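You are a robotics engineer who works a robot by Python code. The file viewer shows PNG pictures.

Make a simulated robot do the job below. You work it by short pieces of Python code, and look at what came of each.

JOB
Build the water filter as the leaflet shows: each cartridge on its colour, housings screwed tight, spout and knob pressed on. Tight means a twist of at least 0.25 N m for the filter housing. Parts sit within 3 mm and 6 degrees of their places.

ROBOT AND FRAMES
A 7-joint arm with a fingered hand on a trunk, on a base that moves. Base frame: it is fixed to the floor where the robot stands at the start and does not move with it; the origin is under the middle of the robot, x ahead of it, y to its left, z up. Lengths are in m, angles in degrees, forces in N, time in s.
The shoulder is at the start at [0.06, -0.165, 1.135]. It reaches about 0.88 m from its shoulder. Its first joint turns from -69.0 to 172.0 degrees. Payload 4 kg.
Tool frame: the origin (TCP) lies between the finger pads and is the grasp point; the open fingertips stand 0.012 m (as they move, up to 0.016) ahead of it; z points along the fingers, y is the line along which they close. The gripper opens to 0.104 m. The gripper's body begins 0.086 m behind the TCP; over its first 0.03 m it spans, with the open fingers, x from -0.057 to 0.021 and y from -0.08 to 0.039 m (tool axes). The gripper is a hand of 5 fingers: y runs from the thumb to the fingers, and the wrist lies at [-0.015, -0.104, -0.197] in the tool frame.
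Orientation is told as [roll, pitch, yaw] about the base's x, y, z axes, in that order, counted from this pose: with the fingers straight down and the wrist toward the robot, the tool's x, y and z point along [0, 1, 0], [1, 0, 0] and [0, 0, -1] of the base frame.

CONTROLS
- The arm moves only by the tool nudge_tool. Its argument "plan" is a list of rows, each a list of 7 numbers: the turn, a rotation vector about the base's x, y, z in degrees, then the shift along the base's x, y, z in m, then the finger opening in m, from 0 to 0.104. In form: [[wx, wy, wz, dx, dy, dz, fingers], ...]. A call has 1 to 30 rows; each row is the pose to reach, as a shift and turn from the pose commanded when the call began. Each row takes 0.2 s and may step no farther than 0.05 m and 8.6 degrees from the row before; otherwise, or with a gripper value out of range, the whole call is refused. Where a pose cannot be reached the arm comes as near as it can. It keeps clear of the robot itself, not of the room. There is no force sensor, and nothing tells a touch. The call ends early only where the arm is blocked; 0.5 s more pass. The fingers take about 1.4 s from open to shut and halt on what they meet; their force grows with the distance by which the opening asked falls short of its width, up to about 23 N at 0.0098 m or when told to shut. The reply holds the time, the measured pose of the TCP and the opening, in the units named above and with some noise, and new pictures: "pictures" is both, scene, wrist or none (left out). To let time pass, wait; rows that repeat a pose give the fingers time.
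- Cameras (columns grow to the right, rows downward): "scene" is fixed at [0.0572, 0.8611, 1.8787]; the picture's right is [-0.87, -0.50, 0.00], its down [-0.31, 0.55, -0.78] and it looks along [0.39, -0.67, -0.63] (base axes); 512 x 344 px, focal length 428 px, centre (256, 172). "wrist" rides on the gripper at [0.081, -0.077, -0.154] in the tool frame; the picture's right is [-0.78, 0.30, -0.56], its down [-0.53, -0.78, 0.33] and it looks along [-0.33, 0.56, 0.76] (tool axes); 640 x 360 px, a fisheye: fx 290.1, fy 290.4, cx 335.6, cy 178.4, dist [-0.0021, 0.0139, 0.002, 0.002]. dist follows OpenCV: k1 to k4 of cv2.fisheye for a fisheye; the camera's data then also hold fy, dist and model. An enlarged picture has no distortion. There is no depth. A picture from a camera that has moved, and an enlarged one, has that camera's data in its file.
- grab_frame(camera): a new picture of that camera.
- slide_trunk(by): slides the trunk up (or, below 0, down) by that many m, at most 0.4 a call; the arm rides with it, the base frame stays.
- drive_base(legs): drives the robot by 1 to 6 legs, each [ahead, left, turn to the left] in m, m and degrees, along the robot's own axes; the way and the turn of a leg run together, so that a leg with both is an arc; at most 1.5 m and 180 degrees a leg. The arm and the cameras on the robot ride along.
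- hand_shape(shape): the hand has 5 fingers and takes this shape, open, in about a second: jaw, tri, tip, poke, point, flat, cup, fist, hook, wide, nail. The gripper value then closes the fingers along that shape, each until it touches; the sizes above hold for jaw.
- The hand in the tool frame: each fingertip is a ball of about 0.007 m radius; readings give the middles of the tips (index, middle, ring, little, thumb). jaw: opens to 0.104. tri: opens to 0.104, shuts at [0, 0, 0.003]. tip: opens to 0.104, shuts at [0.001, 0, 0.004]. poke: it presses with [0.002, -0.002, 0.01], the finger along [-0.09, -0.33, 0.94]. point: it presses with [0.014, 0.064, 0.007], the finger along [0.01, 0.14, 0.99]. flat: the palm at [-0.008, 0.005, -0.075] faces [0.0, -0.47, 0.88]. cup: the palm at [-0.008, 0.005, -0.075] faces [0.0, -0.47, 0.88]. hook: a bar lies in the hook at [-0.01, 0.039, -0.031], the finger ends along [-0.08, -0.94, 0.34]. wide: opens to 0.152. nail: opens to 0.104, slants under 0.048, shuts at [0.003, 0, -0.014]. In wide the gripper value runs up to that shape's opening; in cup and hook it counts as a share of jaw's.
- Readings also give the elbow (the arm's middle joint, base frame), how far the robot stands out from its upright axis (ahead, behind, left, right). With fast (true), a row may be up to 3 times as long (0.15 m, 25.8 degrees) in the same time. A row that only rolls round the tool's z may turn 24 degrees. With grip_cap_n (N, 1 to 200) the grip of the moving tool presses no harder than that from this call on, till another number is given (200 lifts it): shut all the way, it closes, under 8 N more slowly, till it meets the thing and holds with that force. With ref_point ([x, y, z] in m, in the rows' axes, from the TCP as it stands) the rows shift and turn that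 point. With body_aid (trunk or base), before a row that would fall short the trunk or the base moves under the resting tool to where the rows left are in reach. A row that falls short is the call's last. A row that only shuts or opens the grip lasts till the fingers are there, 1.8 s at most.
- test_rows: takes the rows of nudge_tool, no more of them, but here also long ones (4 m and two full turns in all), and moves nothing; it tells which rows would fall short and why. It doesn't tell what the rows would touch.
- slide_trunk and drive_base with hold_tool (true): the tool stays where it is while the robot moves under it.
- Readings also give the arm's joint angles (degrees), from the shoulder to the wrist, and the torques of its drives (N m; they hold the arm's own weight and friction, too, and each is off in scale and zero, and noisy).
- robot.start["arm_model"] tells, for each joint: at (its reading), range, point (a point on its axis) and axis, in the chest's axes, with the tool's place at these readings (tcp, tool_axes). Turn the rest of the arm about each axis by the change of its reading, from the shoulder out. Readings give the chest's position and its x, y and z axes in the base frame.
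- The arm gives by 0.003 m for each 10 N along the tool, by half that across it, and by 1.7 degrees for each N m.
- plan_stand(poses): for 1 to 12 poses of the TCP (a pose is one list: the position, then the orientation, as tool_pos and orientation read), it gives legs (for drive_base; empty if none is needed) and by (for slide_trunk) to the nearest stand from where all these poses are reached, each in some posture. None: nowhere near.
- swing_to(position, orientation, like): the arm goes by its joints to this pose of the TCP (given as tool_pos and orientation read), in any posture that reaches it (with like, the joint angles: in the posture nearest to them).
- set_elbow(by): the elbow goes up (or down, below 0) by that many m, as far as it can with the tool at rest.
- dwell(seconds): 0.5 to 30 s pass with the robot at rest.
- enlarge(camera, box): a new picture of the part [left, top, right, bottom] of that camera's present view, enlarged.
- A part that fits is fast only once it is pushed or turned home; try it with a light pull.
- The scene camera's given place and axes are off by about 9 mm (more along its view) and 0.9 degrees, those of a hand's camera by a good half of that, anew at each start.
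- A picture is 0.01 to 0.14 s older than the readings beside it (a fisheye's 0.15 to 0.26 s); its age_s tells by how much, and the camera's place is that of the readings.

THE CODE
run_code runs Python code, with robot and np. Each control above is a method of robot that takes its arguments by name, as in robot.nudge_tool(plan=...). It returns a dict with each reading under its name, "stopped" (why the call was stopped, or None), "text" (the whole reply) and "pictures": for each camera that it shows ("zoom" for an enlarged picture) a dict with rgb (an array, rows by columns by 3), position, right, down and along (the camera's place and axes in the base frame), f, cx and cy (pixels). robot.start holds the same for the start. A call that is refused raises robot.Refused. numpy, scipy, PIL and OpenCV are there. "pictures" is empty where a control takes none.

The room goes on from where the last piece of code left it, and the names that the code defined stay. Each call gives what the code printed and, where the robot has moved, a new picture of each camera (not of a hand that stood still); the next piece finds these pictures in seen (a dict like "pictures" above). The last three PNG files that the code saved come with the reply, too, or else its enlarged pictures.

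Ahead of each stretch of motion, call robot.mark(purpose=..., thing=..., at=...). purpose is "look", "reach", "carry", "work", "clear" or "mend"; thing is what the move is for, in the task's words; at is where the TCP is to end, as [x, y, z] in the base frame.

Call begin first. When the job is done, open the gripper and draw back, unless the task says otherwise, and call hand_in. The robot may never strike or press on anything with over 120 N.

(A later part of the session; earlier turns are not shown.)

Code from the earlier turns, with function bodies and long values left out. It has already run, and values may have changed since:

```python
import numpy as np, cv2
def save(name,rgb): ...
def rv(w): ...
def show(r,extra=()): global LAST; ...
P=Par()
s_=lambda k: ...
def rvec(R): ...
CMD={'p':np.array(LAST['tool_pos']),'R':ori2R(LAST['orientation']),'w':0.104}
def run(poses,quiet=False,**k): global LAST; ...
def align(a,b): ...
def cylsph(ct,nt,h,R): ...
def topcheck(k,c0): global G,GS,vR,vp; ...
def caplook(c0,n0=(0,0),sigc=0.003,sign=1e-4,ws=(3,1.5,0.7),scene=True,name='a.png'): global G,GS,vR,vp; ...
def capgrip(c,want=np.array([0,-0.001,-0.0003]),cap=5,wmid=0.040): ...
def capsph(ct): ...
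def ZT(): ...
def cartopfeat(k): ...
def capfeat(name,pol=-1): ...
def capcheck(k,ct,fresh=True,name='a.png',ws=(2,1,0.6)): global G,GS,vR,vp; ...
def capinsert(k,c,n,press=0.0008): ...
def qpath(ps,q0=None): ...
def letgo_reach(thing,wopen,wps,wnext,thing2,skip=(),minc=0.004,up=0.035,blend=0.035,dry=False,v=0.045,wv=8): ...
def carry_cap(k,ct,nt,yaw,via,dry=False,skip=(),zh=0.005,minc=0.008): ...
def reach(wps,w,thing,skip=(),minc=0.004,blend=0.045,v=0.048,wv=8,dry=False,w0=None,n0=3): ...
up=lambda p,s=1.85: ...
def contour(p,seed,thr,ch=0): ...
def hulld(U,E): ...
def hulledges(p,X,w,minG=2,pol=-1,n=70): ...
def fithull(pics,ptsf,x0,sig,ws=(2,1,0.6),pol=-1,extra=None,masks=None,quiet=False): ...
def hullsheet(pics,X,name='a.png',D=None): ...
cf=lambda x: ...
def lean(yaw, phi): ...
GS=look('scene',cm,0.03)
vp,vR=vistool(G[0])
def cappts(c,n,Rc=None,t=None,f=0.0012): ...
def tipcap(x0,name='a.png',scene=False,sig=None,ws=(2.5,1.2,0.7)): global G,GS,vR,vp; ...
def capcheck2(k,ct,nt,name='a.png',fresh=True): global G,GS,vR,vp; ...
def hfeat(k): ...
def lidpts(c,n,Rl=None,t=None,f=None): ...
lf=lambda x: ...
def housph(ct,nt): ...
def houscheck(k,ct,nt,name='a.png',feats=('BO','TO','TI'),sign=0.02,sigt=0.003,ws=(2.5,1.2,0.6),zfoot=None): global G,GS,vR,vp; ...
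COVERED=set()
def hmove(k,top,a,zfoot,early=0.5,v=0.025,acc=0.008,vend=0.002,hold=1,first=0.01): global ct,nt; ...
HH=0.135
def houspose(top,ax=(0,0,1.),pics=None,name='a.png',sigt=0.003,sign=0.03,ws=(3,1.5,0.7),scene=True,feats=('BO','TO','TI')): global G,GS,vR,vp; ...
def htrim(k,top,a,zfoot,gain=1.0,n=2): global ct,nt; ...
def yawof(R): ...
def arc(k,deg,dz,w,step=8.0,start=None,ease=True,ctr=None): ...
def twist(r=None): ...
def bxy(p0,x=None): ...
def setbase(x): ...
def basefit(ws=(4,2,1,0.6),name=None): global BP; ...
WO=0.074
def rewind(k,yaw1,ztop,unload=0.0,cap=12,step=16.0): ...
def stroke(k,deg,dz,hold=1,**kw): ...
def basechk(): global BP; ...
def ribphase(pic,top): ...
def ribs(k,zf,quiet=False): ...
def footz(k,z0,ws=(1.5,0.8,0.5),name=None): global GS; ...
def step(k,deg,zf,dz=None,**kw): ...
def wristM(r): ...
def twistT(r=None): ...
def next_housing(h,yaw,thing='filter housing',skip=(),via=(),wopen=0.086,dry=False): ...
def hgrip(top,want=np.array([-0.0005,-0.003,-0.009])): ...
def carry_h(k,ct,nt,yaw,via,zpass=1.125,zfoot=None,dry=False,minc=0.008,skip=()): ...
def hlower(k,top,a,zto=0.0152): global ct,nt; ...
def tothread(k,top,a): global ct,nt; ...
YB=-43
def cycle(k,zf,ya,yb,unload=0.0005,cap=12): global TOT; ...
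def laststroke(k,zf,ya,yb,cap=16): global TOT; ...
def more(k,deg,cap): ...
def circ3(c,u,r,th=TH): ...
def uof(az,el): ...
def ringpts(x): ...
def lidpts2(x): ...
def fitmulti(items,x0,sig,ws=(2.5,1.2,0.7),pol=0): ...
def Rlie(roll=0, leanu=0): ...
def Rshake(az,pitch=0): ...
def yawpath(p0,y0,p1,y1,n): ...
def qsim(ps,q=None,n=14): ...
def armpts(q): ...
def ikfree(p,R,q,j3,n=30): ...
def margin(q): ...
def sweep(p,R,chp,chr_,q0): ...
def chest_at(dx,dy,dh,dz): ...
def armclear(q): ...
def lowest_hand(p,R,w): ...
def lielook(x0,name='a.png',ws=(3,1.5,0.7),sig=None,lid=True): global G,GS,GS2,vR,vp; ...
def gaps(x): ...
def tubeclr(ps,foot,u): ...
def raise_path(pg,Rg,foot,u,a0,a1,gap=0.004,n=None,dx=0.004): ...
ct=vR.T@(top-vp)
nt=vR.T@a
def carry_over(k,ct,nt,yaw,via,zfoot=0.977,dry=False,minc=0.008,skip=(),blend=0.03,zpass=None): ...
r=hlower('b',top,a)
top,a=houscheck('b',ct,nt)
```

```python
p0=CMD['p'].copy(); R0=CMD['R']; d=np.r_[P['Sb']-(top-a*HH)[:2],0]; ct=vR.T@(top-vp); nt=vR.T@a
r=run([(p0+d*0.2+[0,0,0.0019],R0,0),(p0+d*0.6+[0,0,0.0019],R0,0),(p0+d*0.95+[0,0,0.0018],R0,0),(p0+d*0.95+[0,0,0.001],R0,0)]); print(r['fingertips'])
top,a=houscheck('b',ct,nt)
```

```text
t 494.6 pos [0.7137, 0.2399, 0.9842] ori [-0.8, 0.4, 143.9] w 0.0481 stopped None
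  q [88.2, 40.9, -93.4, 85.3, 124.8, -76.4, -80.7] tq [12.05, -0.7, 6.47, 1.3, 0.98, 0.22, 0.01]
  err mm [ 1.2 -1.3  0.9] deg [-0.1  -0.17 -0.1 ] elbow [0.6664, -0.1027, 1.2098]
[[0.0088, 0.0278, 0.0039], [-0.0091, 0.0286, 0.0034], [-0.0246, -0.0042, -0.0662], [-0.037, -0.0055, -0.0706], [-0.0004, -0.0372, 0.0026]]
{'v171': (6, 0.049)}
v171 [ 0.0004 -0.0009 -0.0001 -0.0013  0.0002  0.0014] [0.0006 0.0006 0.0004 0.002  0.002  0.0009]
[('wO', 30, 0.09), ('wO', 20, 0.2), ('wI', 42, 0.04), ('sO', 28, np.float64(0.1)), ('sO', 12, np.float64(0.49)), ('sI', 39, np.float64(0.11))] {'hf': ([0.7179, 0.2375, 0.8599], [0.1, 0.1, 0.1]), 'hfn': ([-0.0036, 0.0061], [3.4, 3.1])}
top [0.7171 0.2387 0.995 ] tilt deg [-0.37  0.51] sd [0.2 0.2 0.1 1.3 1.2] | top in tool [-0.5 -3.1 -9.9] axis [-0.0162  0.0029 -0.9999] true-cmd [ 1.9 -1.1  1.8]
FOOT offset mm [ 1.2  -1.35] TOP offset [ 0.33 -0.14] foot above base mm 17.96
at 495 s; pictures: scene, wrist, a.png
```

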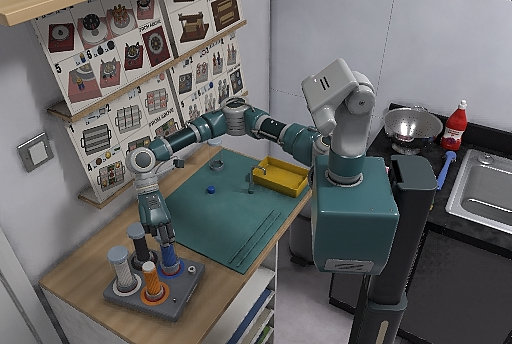

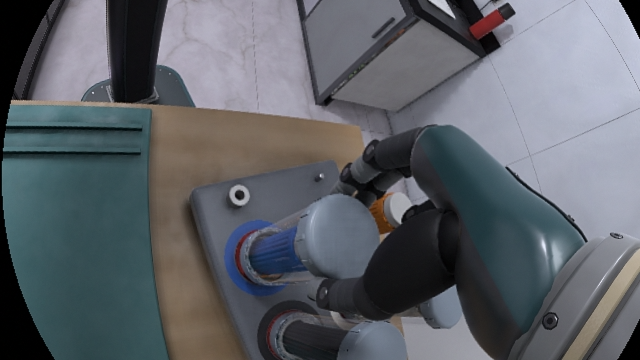

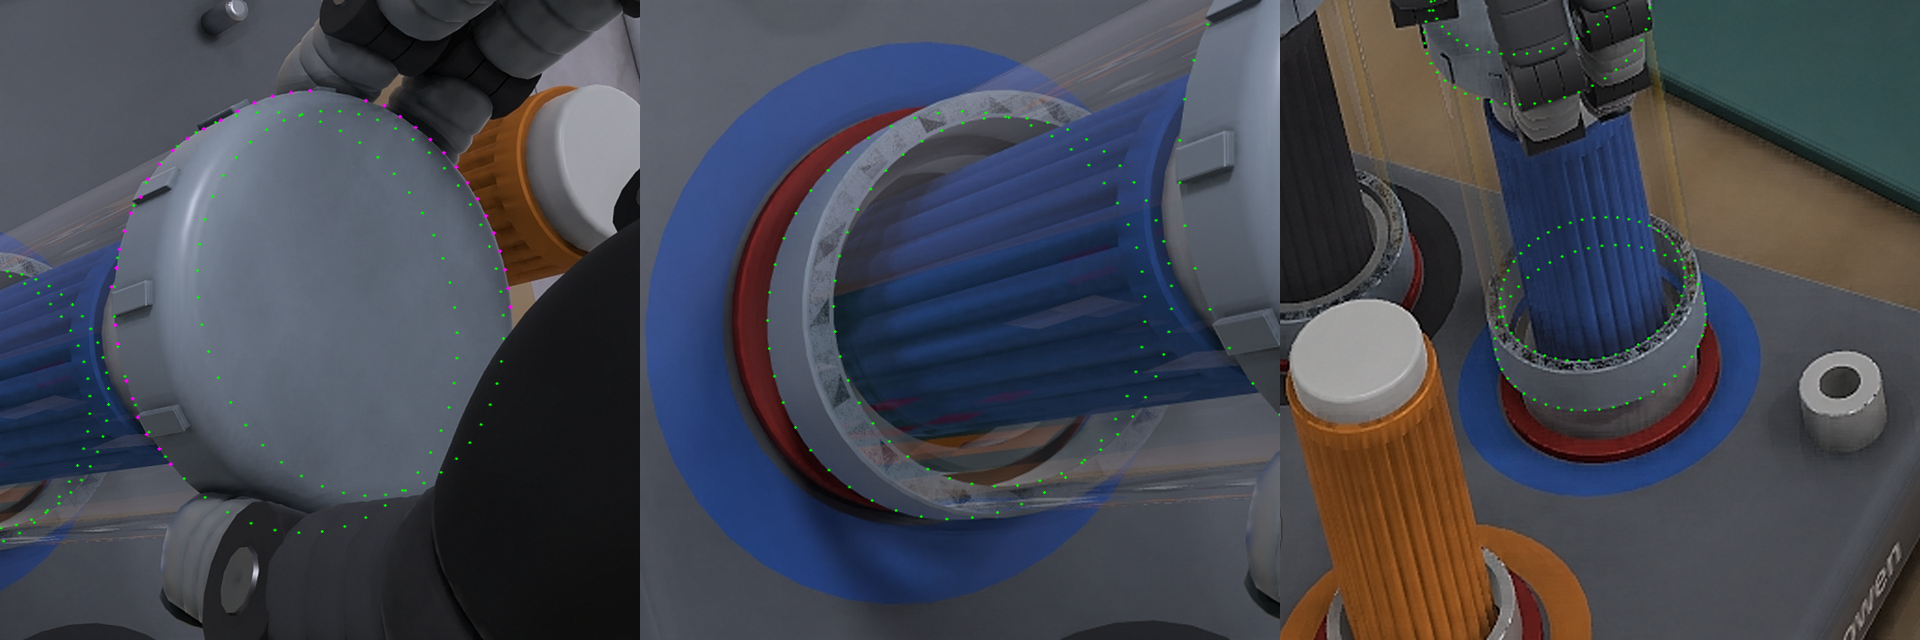

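```python
p0=CMD['p'].copy(); R0=CMD['R']
r=run([(p0+[0,0,0.0026],R0,0)]); print(r['fingertips'])
top,a=houscheck('b',ct,nt)
```

```text
t 495.0 pos [0.7138, 0.2398, 0.9843] ori [-0.7, 0.4, 144.0] w 0.0481 stopped None
  q [88.3, 40.9, -93.4, 85.3, 124.8, -76.5, -80.7] tq [13.05, -0.24, 8.13, 0.12, 1.25, 0.11, -0.05]
  err mm [ 1.3 -1.4 -1.6] deg [-0.18 -0.11 -0.  ] elbow [0.6664, -0.1027, 1.2098]
[[0.0088, 0.0278, 0.0039], [-0.0091, 0.0286, 0.0034], [-0.0246, -0.0042, -0.0662], [-0.037, -0.0055, -0.0706], [-0.0004, -0.0372, 0.0026]]
{'v172': (6, 0.052)}
v172 [-0.     -0.0007 -0.0001 -0.0011  0.0007  0.0016] [0.0006 0.0006 0.0004 0.0021 0.002  0.001 ]
[('wO', 30, 0.09), ('wO', 17, 0.27), ('wI', 45, 0.04), ('sO', 27, np.float64(0.18)), ('sO', 10, np.float64(0.37)), ('sI', 35, np.float64(0.18))] {'hf': ([0.7179, 0.2377, 0.8597], [0.1, 0.1, 0.2]), 'hfn': ([-0.0028, 0.0074], [3.4, 3.2])}
top [0.7166 0.2391 0.9949] tilt deg [-0.59  0.67] sd [0.2 0.2 0.1 1.4 1.3] | top in tool [-0.7 -2.9 -9.6] axis [-0.0146  0.0082 -0.9999] true-cmd [ 1.5 -0.9 -0.6]
FOOT offset mm [ 1.26 -1.24] TOP offset [-0.13  0.35] foot above base mm 17.82
at 495 s; pictures: scene, wrist, a.png
```

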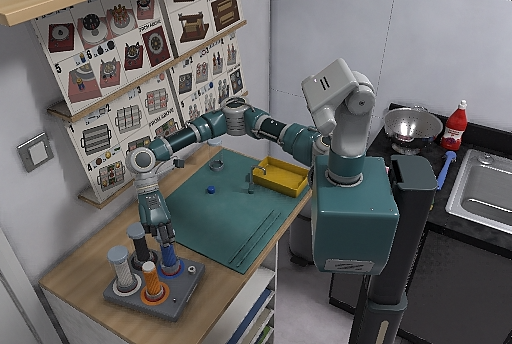

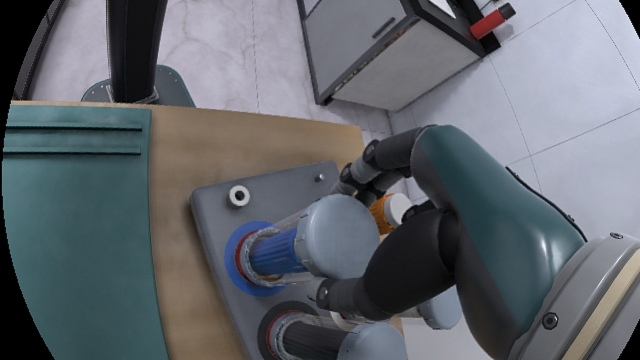

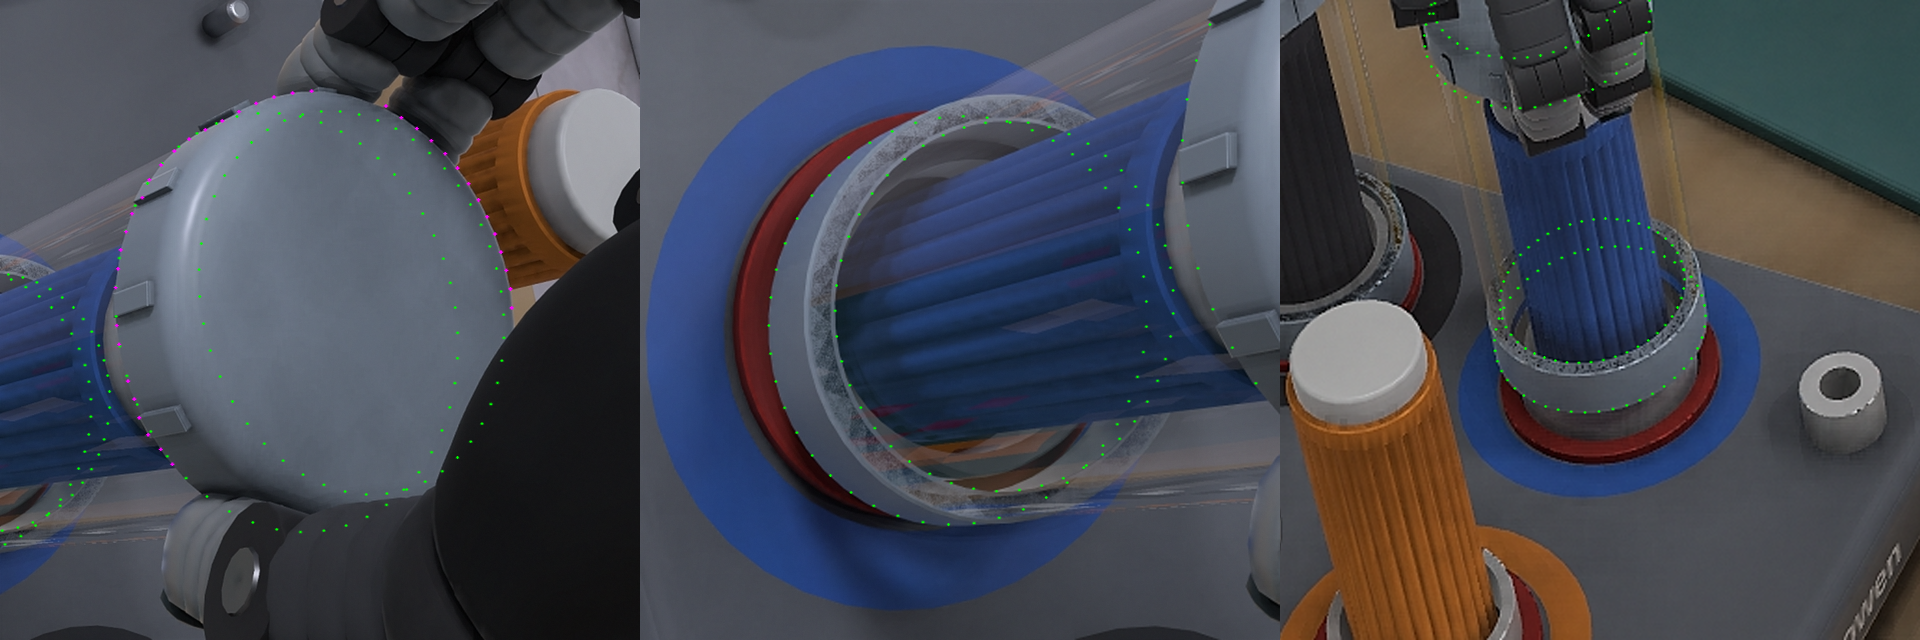

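```python
ct=vR.T@(top-vp); nt=vR.T@a; dR=align(a,[0,0,1]); dR=rv(rvec(dR)*0.8); p0=CMD['p'].copy(); R0=CMD['R']
r=run([(p0+[0,0,0.0008],rv(rvec(dR)/2)@R0,0),(p0+[0.0001,-0.0001,0.0008],dR@R0,0)]); print(r['fingertips'])
top,a=houscheck('b',ct,nt)
```

```text
t 495.6 pos [0.7133, 0.2404, 0.9856] ori [-1.1, -0.5, 144.0] w 0.0481 stopped None
  q [87.9, 41.1, -92.9, 85.1, 125.5, -76.6, -81.3] tq [13.34, 0.14, 8.33, -0.09, 1.29, 0.11, -0.05]
  err mm [ 0.7 -0.7 -1.1] deg [ 0.13 -0.09 -0.  ] elbow [0.6658, -0.1027, 1.2112]
[[0.0088, 0.0278, 0.0039], [-0.0091, 0.0286, 0.0034], [-0.0246, -0.0042, -0.0662], [-0.037, -0.0055, -0.0706], [-0.0004, -0.0372, 0.0026]]
{'v173': (6, 0.046)}
v173 [-0.0005 -0.0008 -0.0003 -0.0032  0.0006 -0.0001] [0.0006 0.0006 0.0004 0.002  0.0021 0.001 ]
[('wO', 30, 0.04), ('wO', 19, 0.3), ('wI', 44, 0.07), ('sO', 28, np.float64(0.08)), ('sO', 14, np.float64(0.46)), ('sI', 40, np.float64(0.13))] {'hf': ([0.7156, 0.2389, 0.8599], [0.1, 0.1, 0.1]), 'hfn': ([0.0029, 0.0008], [3.4, 3.2])}
top [0.7167 0.2387 0.9949] tilt deg [ 0.48 -0.1 ] sd [0.2 0.2 0.1 1.4 1.4] | top in tool [-0.7 -2.7 -8.9] axis [-0.0176  0.0001 -0.9998] true-cmd [ 1.4 -1.2 -0.6]
FOOT offset mm [-1.25  0.13] TOP offset [-0.11 -0.11] foot above base mm 17.85
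at 496 s; pictures: scene, wrist, a.png
```

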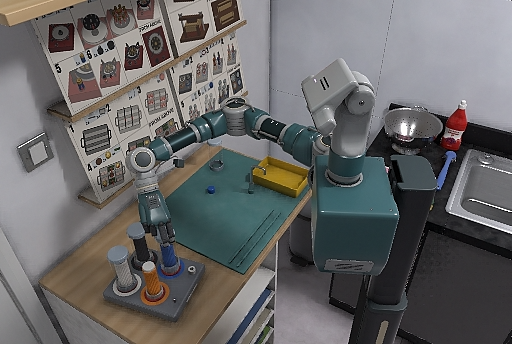

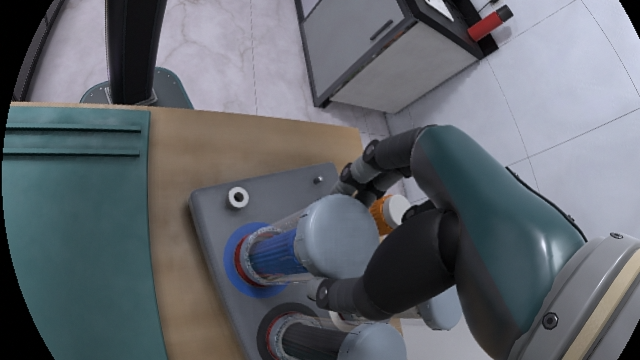

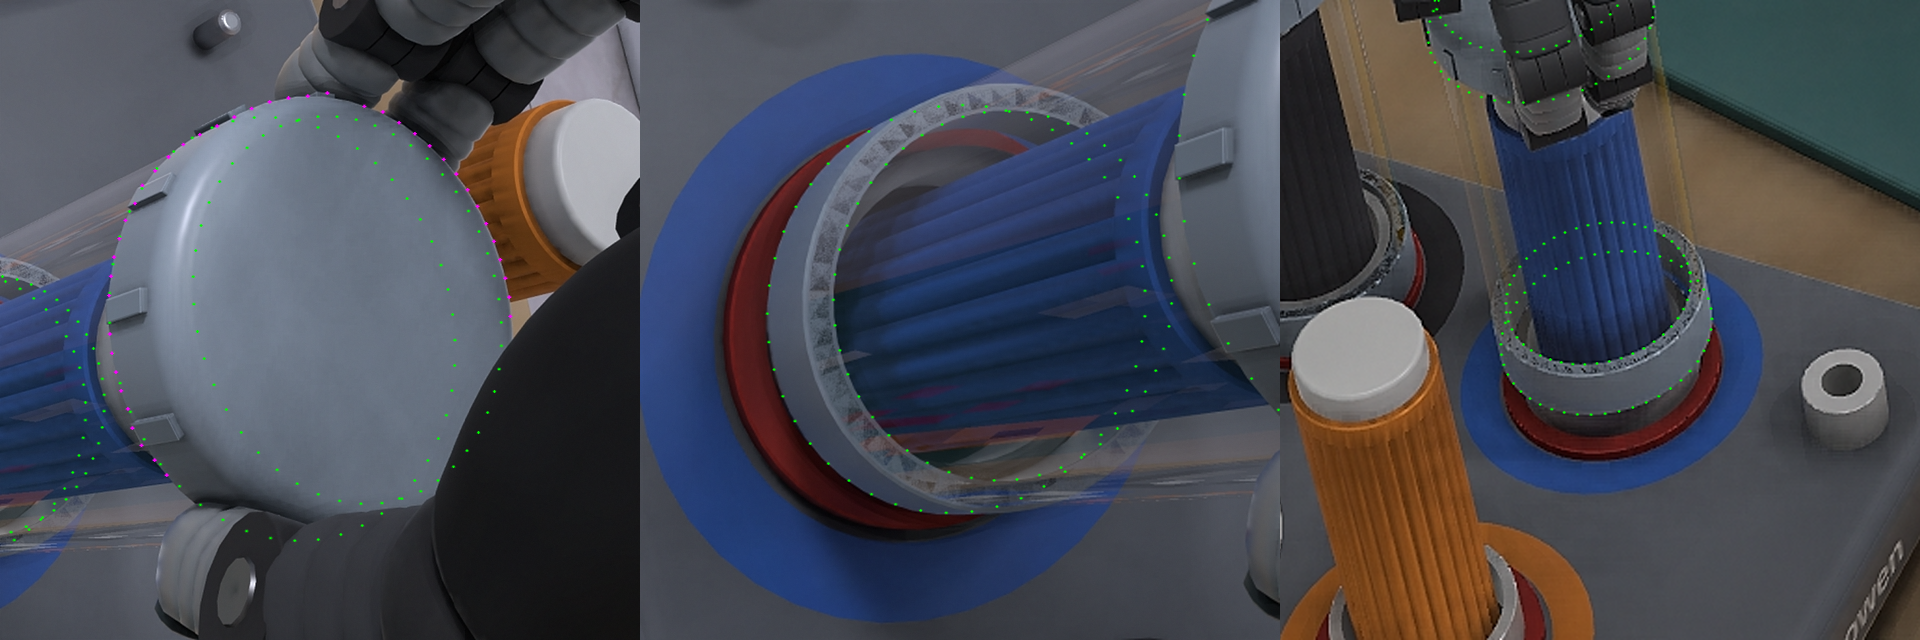

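```python
ct=vR.T@(top-vp); nt=vR.T@a; p0=CMD['p'].copy(); R0=CMD['R']; dR=rv(rvec(align(a,[0,0,1]))*0.4)
r=run([(p0+[0.0003,0,0],dR@R0,0)]); print(r['fingertips'])
top,a=houscheck('b',ct,nt)
```

```text
t 495.8 pos [0.7133, 0.2403, 0.9857] ori [-1.1, -0.6, 144.0] w 0.0481 stopped None
  q [87.9, 41.2, -92.9, 85.1, 125.6, -76.7, -81.4] tq [13.61, 0.41, 8.1, -0.22, 1.2, 0.11, -0.06]
  err mm [ 0.4 -0.8 -1. ] deg [ 0.23  0.19 -0.  ] elbow [0.6658, -0.1027, 1.2112]
[[0.0088, 0.0278, 0.0039], [-0.0091, 0.0286, 0.0034], [-0.0246, -0.0042, -0.0662], [-0.037, -0.0055, -0.0706], [-0.0004, -0.0372, 0.0026]]
{'v174': (4, 0.034)}
v174 [-0.0006 -0.0004 -0.0002 -0.0012  0.002   0.0007] [0.0007 0.0007 0.0005 0.0023 0.0021 0.0013]
[('wO', 26, 0.08), ('wO', 21, 0.12), ('wI', 43, 0.03), ('sO', 29, np.float64(0.05)), ('sO', 13, np.float64(0.39)), ('sI', 39, np.float64(0.2))] {'hf': ([0.715, 0.2397, 0.8609], [0.1, 0.1, 0.1]), 'hfn': ([0.0115, -0.0036], [3.3, 3.1])}
top [0.7166 0.2389 0.9959] tilt deg [ 0.69 -0.32] sd [0.2 0.2 0.1 1.4 1.3] | top in tool [-0.5 -3.1 -9.4] axis [-0.0173 -0.0022 -0.9998] true-cmd [ 0.9 -0.6 -0.2]
FOOT offset mm [-1.8  0.9] TOP offset [-0.18  0.14] foot above base mm 18.81
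at 496 s; pictures: scene, wrist, a.png
```

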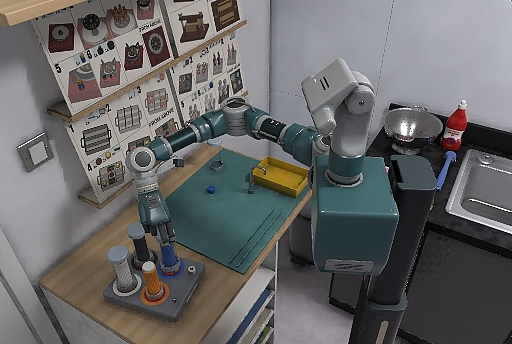

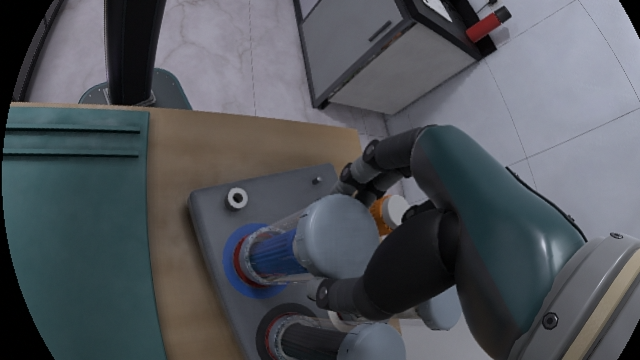

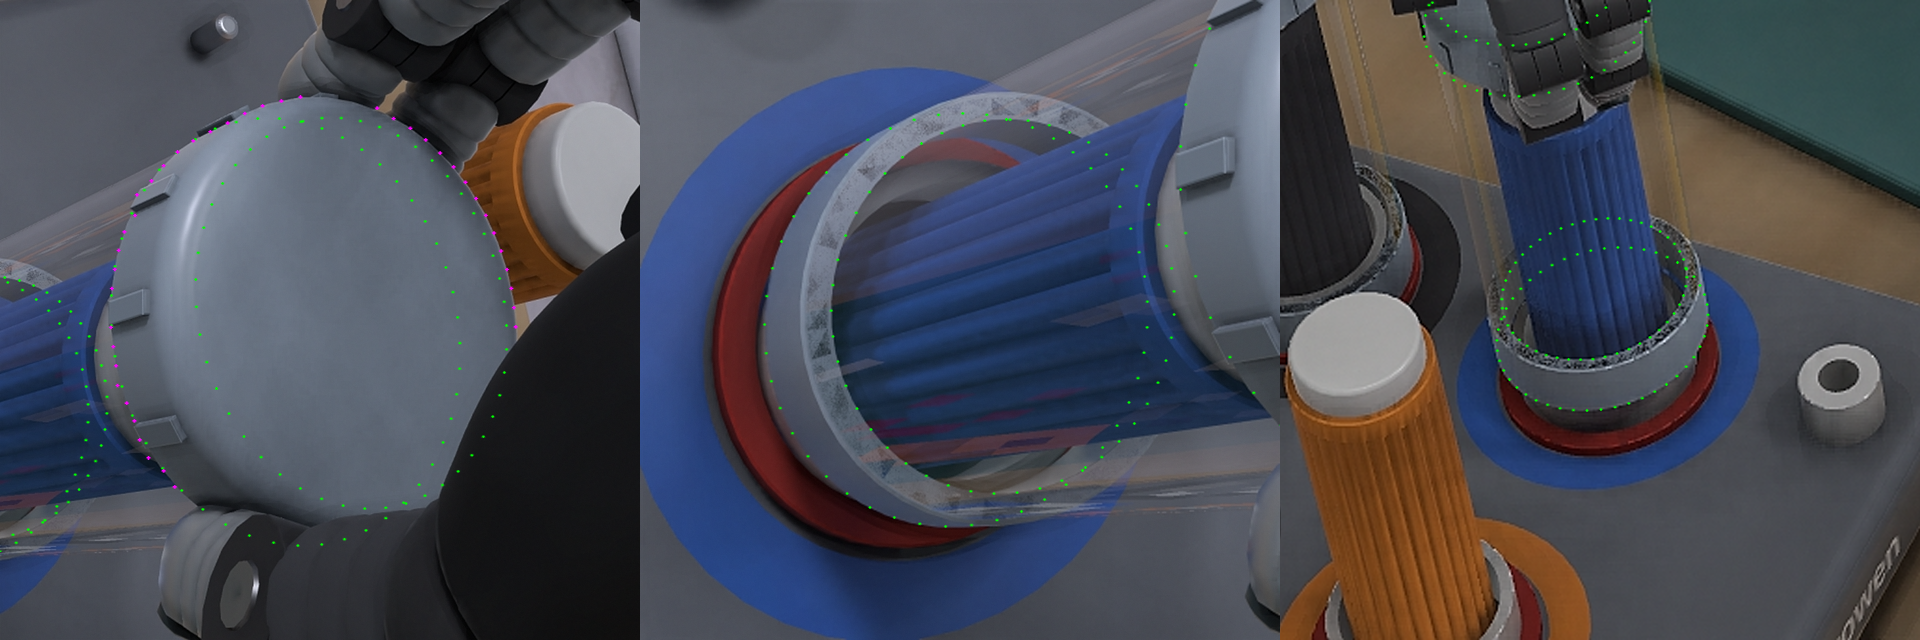

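```python
def settle(s=0.5):
    global LAST
    LAST=robot.dwell(seconds=s); show(LAST)
settle()
top,a=houscheck('b',ct,nt)
```

```text
t 496.3 pos [0.7135, 0.2401, 0.9858] ori [-1.1, -0.6, 144.0] w 0.0481 stopped None
  q [87.9, 41.2, -92.9, 85.1, 125.6, -76.7, -81.4] tq [13.87, -0.05, 8.11, 0.25, 1.17, 0.18, -0.02]
{'v175': (5, 0.043)}
v175 [-0.0006 -0.0004 -0.0002 -0.0013  0.0022  0.0007] [0.0006 0.0006 0.0004 0.0023 0.0021 0.0013]
[('wO', 24, 0.06), ('wO', 20, 0.49), ('wI', 44, 0.03), ('sO', 28, np.float64(0.05)), ('sO', 13, np.float64(0.26)), ('sI', 40, np.float64(0.12))] {'hf': ([0.7152, 0.2395, 0.8609], [0.1, 0.1, 0.1]), 'hfn': ([0.0113, -0.0038], [3.3, 3.2])}
top [0.7167 0.2387 0.9959] tilt deg [ 0.67 -0.36] sd [0.2 0.2 0.1 1.3 1.3] | top in tool [-0.5 -3.1 -9.5] axis [-0.0164 -0.0023 -0.9999] true-cmd [ 1.  -0.8 -0.2]
FOOT offset mm [-1.59  0.72] TOP offset [-0.02 -0.12] foot above base mm 18.86
at 496 s; pictures: scene, wrist, a.png
```

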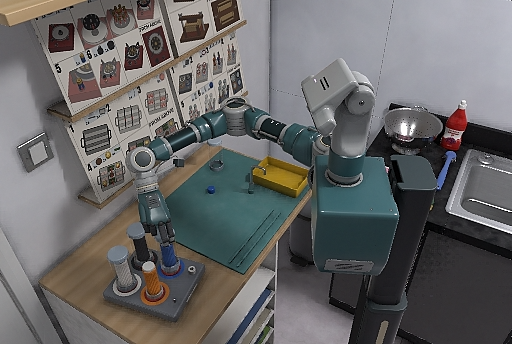

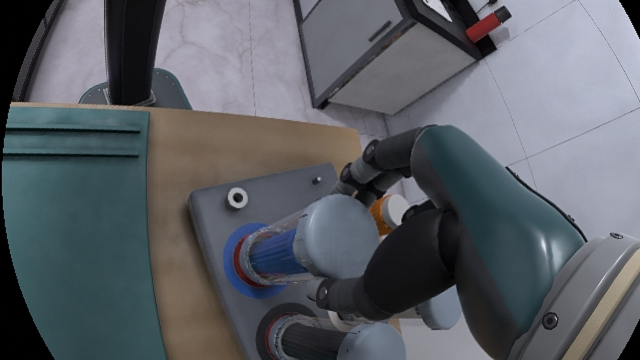

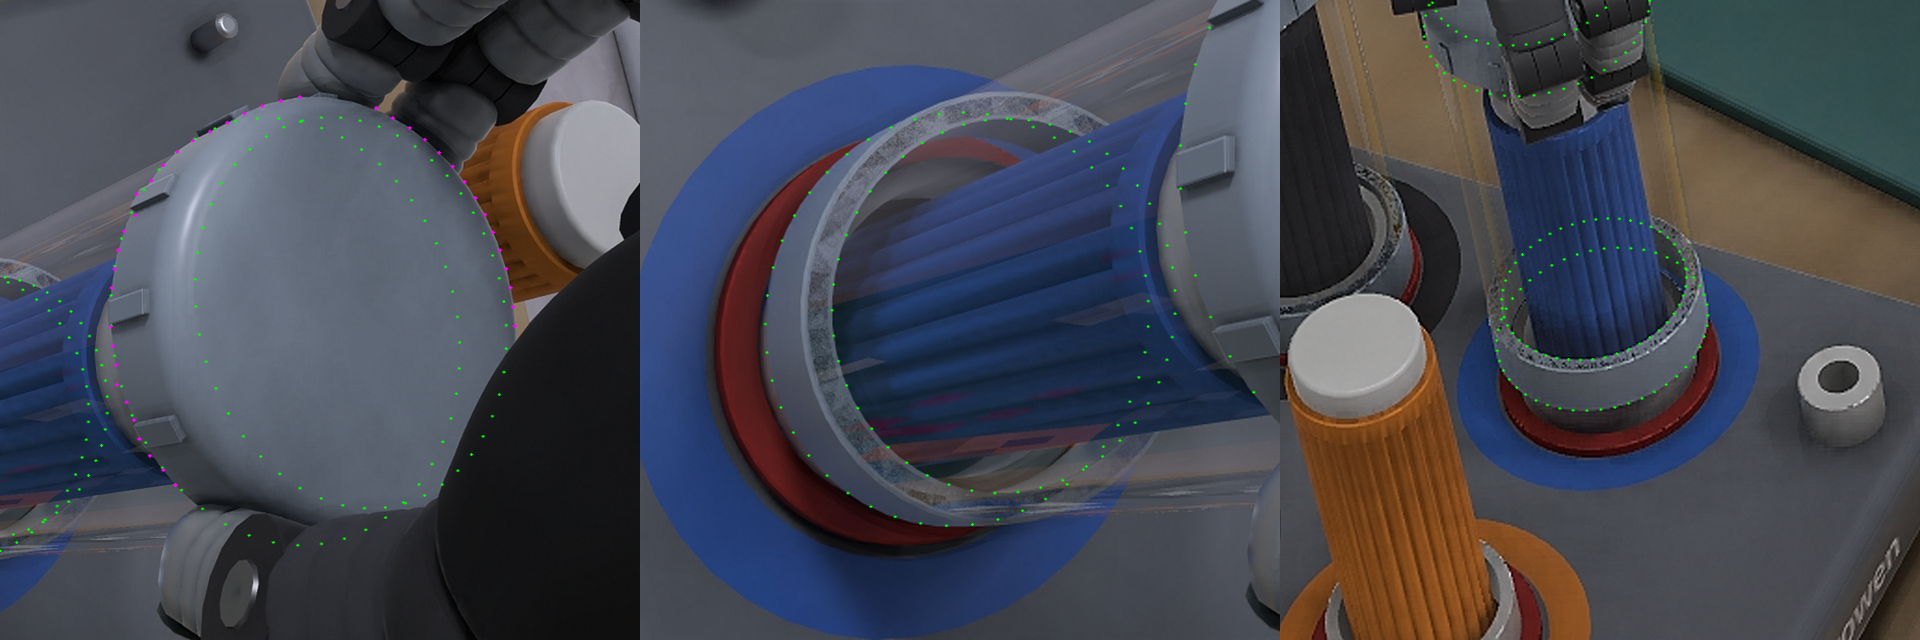

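```python
ct=vR.T@(top-vp); nt=vR.T@a; p0=CMD['p'].copy(); R0=CMD['R']; dR=rv(rvec(align(a,[0,0,1]))*0.75)
r=run([(p0,dR@R0,0)]); settle()
top,a=houscheck('b',ct,nt)
```

```text
t 496.8 pos [0.7136, 0.2401, 0.9861] ori [-1.2, 0.1, 143.9] w 0.0481 stopped None
  q [88.1, 41.2, -93.0, 85.5, 125.0, -76.4, -81.0] tq [13.94, 0.55, 7.73, 0.51, 1.05, 0.24, 0.01]
  err mm [ 0.7 -1.  -0.6] deg [ 0.17  0.06 -0.1 ] elbow [0.6684, -0.1018, 1.2108]
t 497.3 pos [0.714, 0.24, 0.9865] ori [-1.2, 0.1, 143.9] w 0.0481 stopped None
  q [88.1, 41.2, -93.0, 85.5, 125.0, -76.4, -81.1] tq [13.31, -0.08, 8.09, 0.12, 1.13, 0.19, -0.01]
{'v176': (5, 0.039)}
v176 [-0.     -0.0002 -0.001  -0.0016  0.0009  0.0002] [0.0006 0.0006 0.0004 0.0022 0.002  0.0012]
[('wO', 30, 0.06), ('wO', 19, 0.36), ('wI', 44, 0.03), ('sO', 27, np.float64(0.06)), ('sO', 13, np.float64(0.41)), ('sI', 38, np.float64(0.15))] {'hf': ([0.7169, 0.239, 0.8612], [0.1, 0.1, 0.1]), 'hfn': ([0.0002, -0.002], [3.3, 3.2])}
top [0.7168 0.2386 0.9963] tilt deg [-0.05 -0.19] sd [0.2 0.1 0.1 1.4 1.2] | top in tool [-0.5 -3.1 -9.5] axis [-0.0162 -0.0019 -0.9999] true-cmd [ 1.2 -0.9  0.1]
FOOT offset mm [0.16 0.21] TOP offset [ 0.04 -0.23] foot above base mm 19.2
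at 497 s; pictures: scene, wrist, a.png
```

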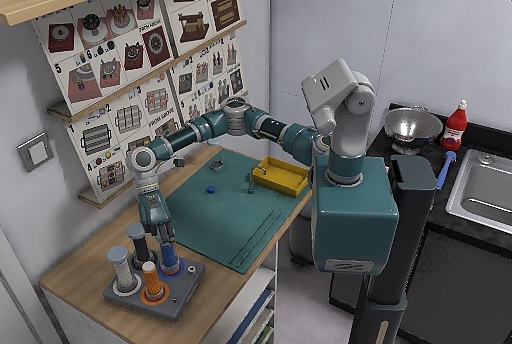

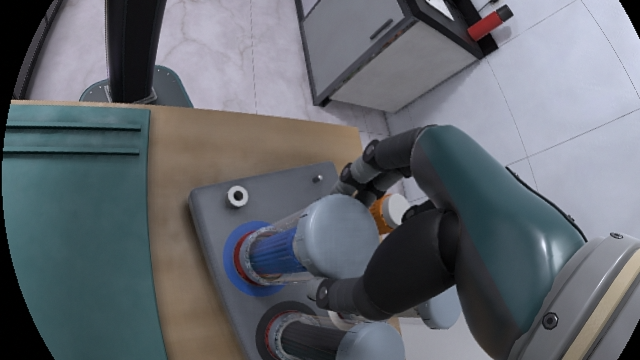

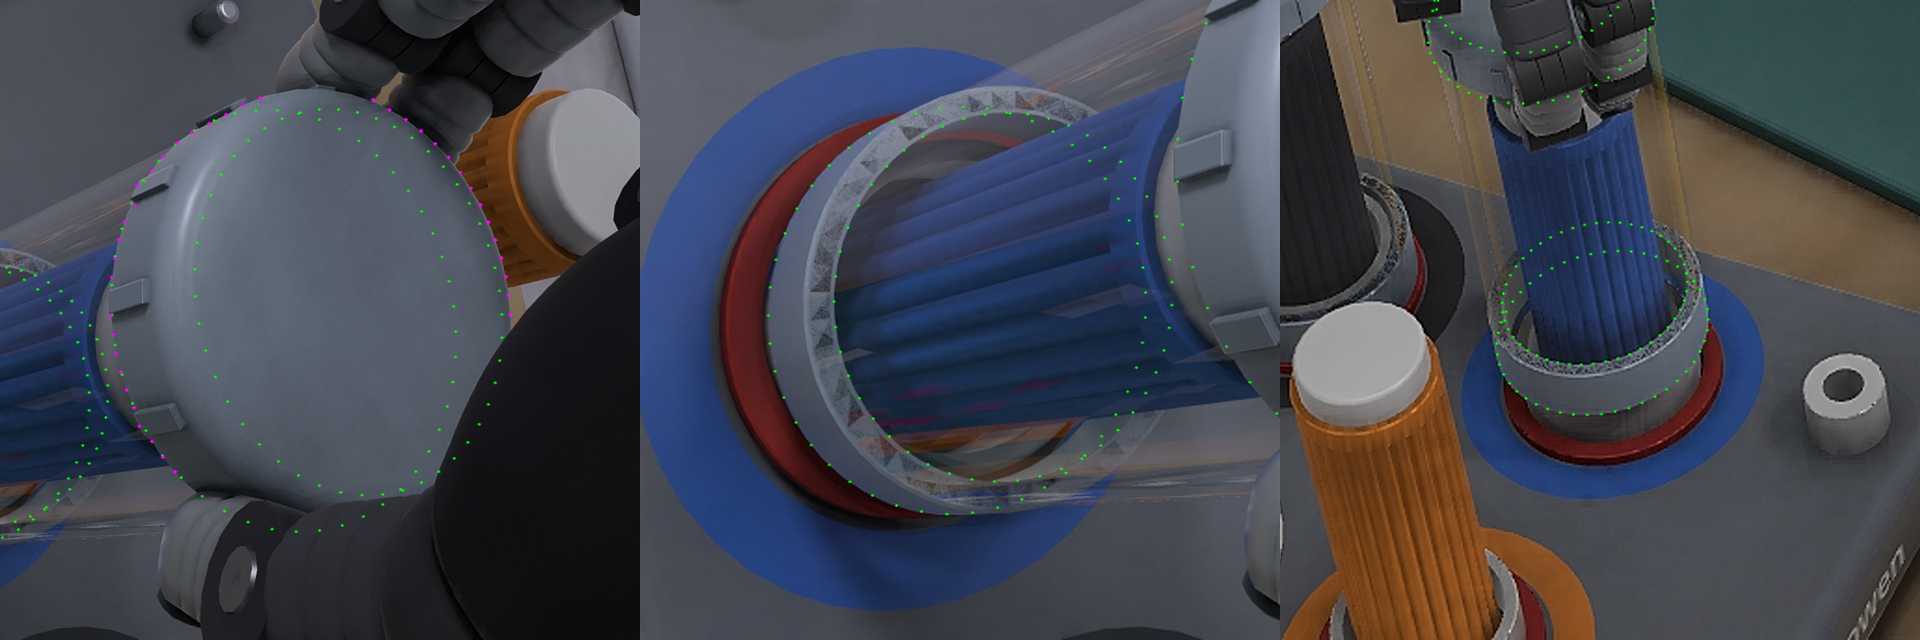

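```python
ct=vR.T@(top-vp); nt=vR.T@a; p0=CMD['p'].copy(); R0=CMD['R']
r=run([(p0-[0,0,d],R0,0) for d in(0.0012,0.0026,0.0042)]); settle()
top,a=houscheck('b',ct,nt)
```

```text
t 498.3 pos [0.7139, 0.2418, 0.9815] ori [-1.1, 0.1, 143.9] w 0.0479 stopped None
  q [87.6, 41.1, -93.1, 85.3, 124.8, -76.2, -81.3] tq [13.81, 0.12, 8.19, 0.83, 1.2, 0.23, -0.05]
  err mm [ 1.   0.7 -1. ] deg [ 0.09  0.12 -0.1 ] elbow [0.6682, -0.1037, 1.2085]
t 498.8 pos [0.7147, 0.2396, 0.9828] ori [-1.2, 0.1, 143.9] w 0.0479 stopped None
  q [87.7, 41.1, -93.1, 85.3, 124.8, -76.1, -81.2] tq [14.0, 0.28, 8.2, 0.14, 1.2, 0.18, -0.05]
{'v177': (6, 0.054)}
v177 [ 0.0006 -0.0004 -0.0001 -0.0012  0.0007 -0.0009] [0.0006 0.0005 0.0004 0.002  0.002  0.0009]
[('wO', 30, 0.04), ('wO', 18, 0.32), ('wI', 43, 0.03), ('sO', 29, np.float64(0.09)), ('sO', 13, np.float64(0.55)), ('sI', 38, np.float64(0.18))] {'hf': ([0.7169, 0.2394, 0.8569], [0.1, 0.1, 0.1]), 'hfn': ([-0.0015, -0.0029], [3.4, 3.2])}
top [0.7162 0.2388 0.9919] tilt deg [-0.32 -0.3 ] sd [0.2 0.2 0.1 1.5 1.3] | top in tool [-0.  -3.1 -9.4] axis [-0.0125  0.0002 -0.9999] true-cmd [ 0.8 -0.3  0.1]
FOOT offset mm [0.15 0.66] TOP offset [-0.6  -0.04] foot above base mm 14.85
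at 499 s; pictures: scene, wrist, a.png
```

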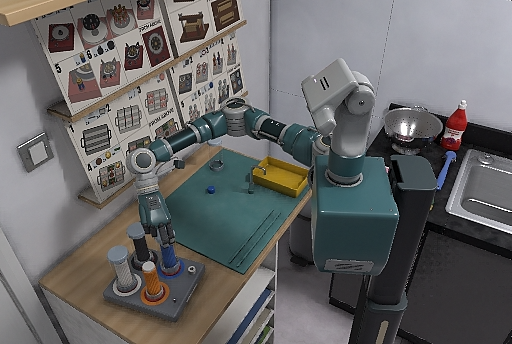

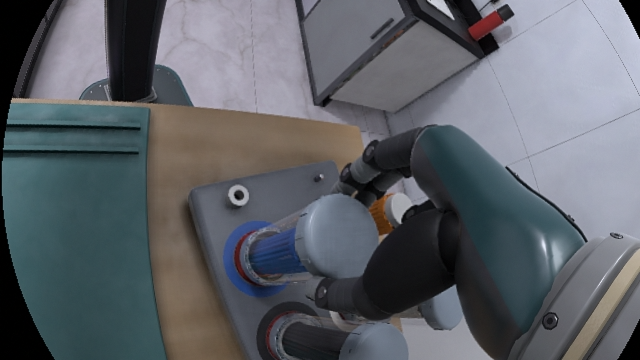

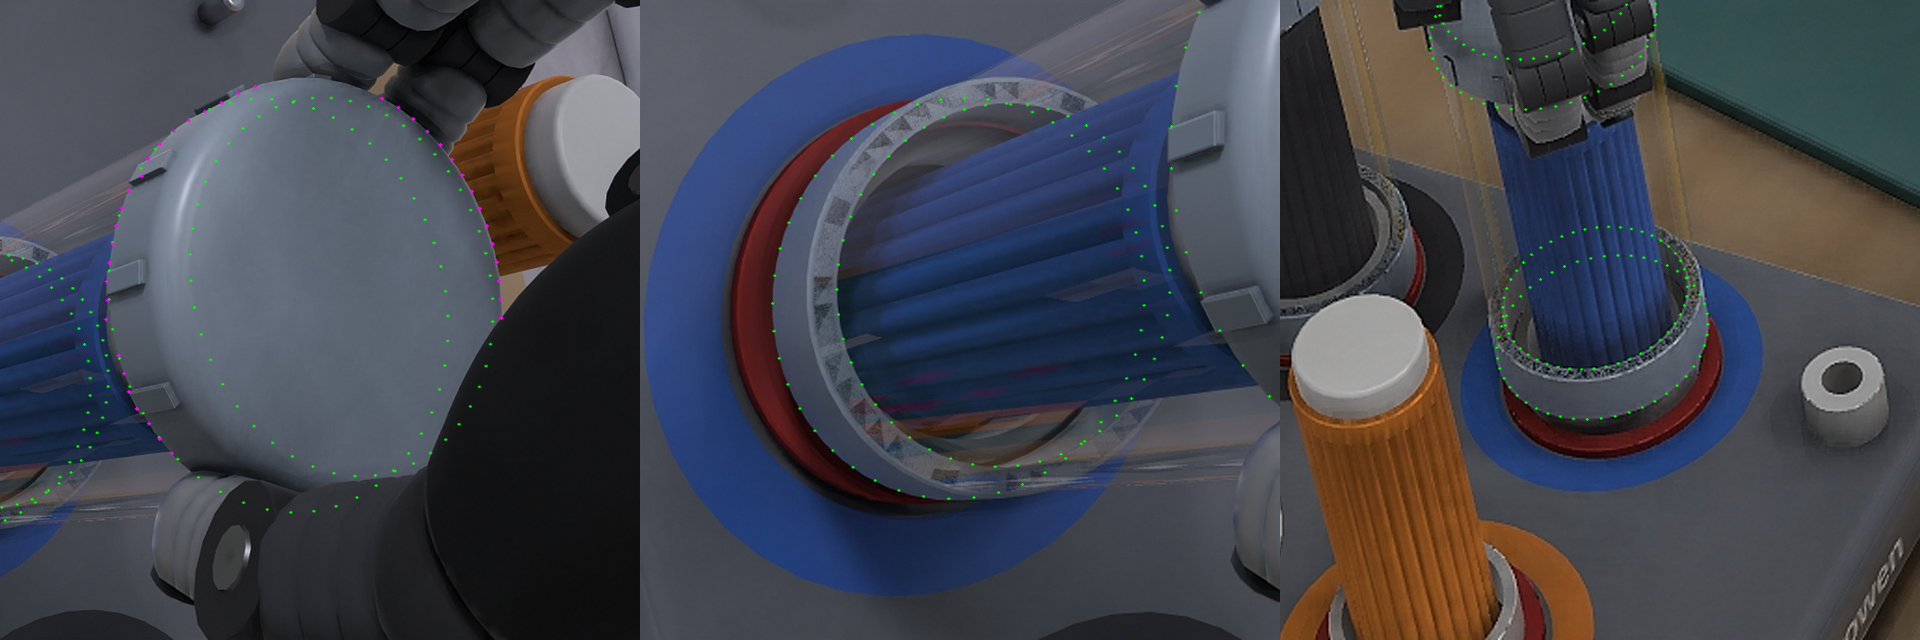

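```python
k='b'; zf=tothread(k,top,a); COVERED.add(k)
assert zf<0.0132
y0=yawof(CMD['R']); print(y0)
r=stroke(k,YB-y0,-0.0012,step=8.4); TOT=y0-YB; print(r['fingertips']); z=footz(k,zf-0.0015); print('sank',(zf-z)*1000,twistT()); zf=z
```

```text
t 499.5 pos [0.7143, 0.241, 0.9794] ori [-1.3, -0.1, 143.9] w 0.0472 stopped None
  q [87.2, 41.1, -93.0, 85.1, 124.7, -76.0, -81.6] tq [11.83, 1.51, 6.59, -0.35, 0.16, 0.06, -0.14]
  err mm [ 1.  -0.1  2. ] deg [ 0.37  0.17 -0.1 ] elbow [0.6671, -0.1017, 1.205]
[[0.009, 0.0284, 0.0033], [-0.0091, 0.0286, 0.0034], [-0.0246, -0.0042, -0.0662], [-0.037, -0.0055, -0.0706], [0.0018, -0.0368, 0.0024]]
foot above base mm 12.58 (by the lid 13.44)
144.0021101266446
24 rows; clear [('Hk', (0.0149, 14, 11)), ('caro', (0.0321, 7, 0)), ('Hw', (0.0523, 9, 12))] wrist dist 0.361..0.509 every row is in reach
t 504.6 pos [0.7189, 0.2379, 0.977] ori [-0.8, 0.0, -42.8] w 0.047 stopped None
  q [100.0, 24.3, -109.5, 103.6, 74.9, -104.1, 144.9] tq [11.35, -0.96, 5.37, -0.56, 0.54, -0.06, -0.07]
  err mm [1.7 0.2 0.8] deg [ 0.05 -0.39  0.2 ] elbow [0.6735, -0.0066, 1.2719]
[[0.009, 0.0284, 0.0033], [-0.0091, 0.0286, 0.0034], [-0.0246, -0.0042, -0.0662], [-0.037, -0.0055, -0.0706], [0.0006, -0.0362, 0.0036]]
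foot above base mm 11.05 (by the lid 11.88)
sank 1.5314682133685809 (np.float64(0.17456227115182177), np.float64(-0.03828067328236576))
at 505 s; pictures: scene, wrist, 1665_zoom.png, 1669_zoom.png, 1671_zoom.png
```

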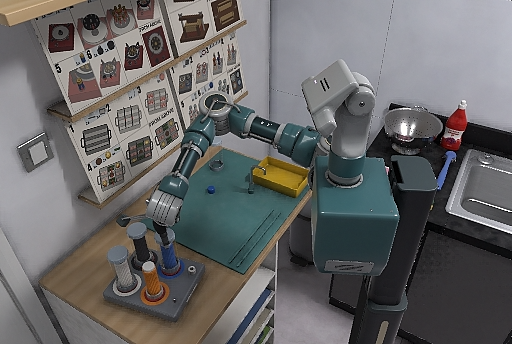

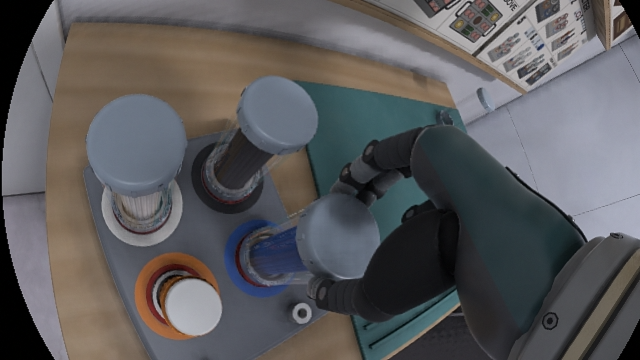

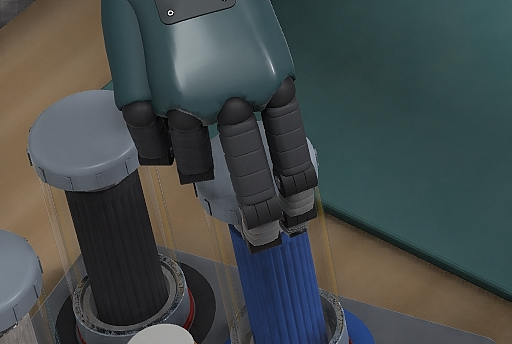

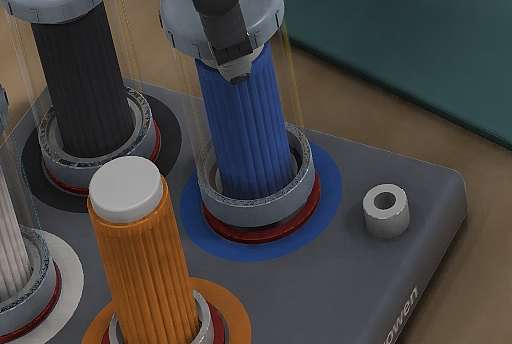

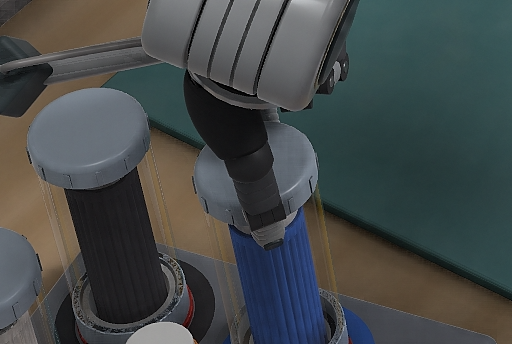

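```python
print(WO)
zf,ok=cycle('b',zf,144,-43,unload=0.0012); print(ok,LAST['fingertips'])
save('a.png',GS['rgb'])
```

```text
0.074
14 rows; clear [('Hk', (0.0099, 4, 11)), ('caro', (0.0267, 10, 10)), ('Hw', (0.0481, 7, 12))] wrist dist 0.358..0.517 every row is in reach
24 rows; clear [('Hk', (0.0147, 15, 11)), ('caro', (0.0317, 7, 0)), ('Hw', (0.0522, 9, 12))] wrist dist 0.360..0.511 every row is in reach
t 515.7 pos [0.7195, 0.237, 0.9763] ori [0.3, -0.1, -43.1] w 0.0477 stopped None
  q [100.2, 24.5, -109.7, 104.3, 74.4, -103.9, 146.1] tq [11.55, -3.01, 6.69, -0.02, 0.59, -0.02, -0.08]
  err mm [ 1.3 -0.9 -0.7] deg [ 0.15 -0.28 -0.1 ] elbow [0.673, -0.0077, 1.266]
foot above base mm 9.49 (by the lid 10.35)
TOTAL 374 sank mm 1.56 of 1.56; rib lag 5.8; twist [ 0.18 -0.05]
False [[0.0101, 0.0268, 0.0038], [-0.0079, 0.0279, 0.0034], [-0.0248, -0.0046, -0.0646], [-0.0371, -0.0063, -0.0702], [0.0009, -0.0376, 0.0027]]
at 516 s; pictures: scene, wrist, a.png
```

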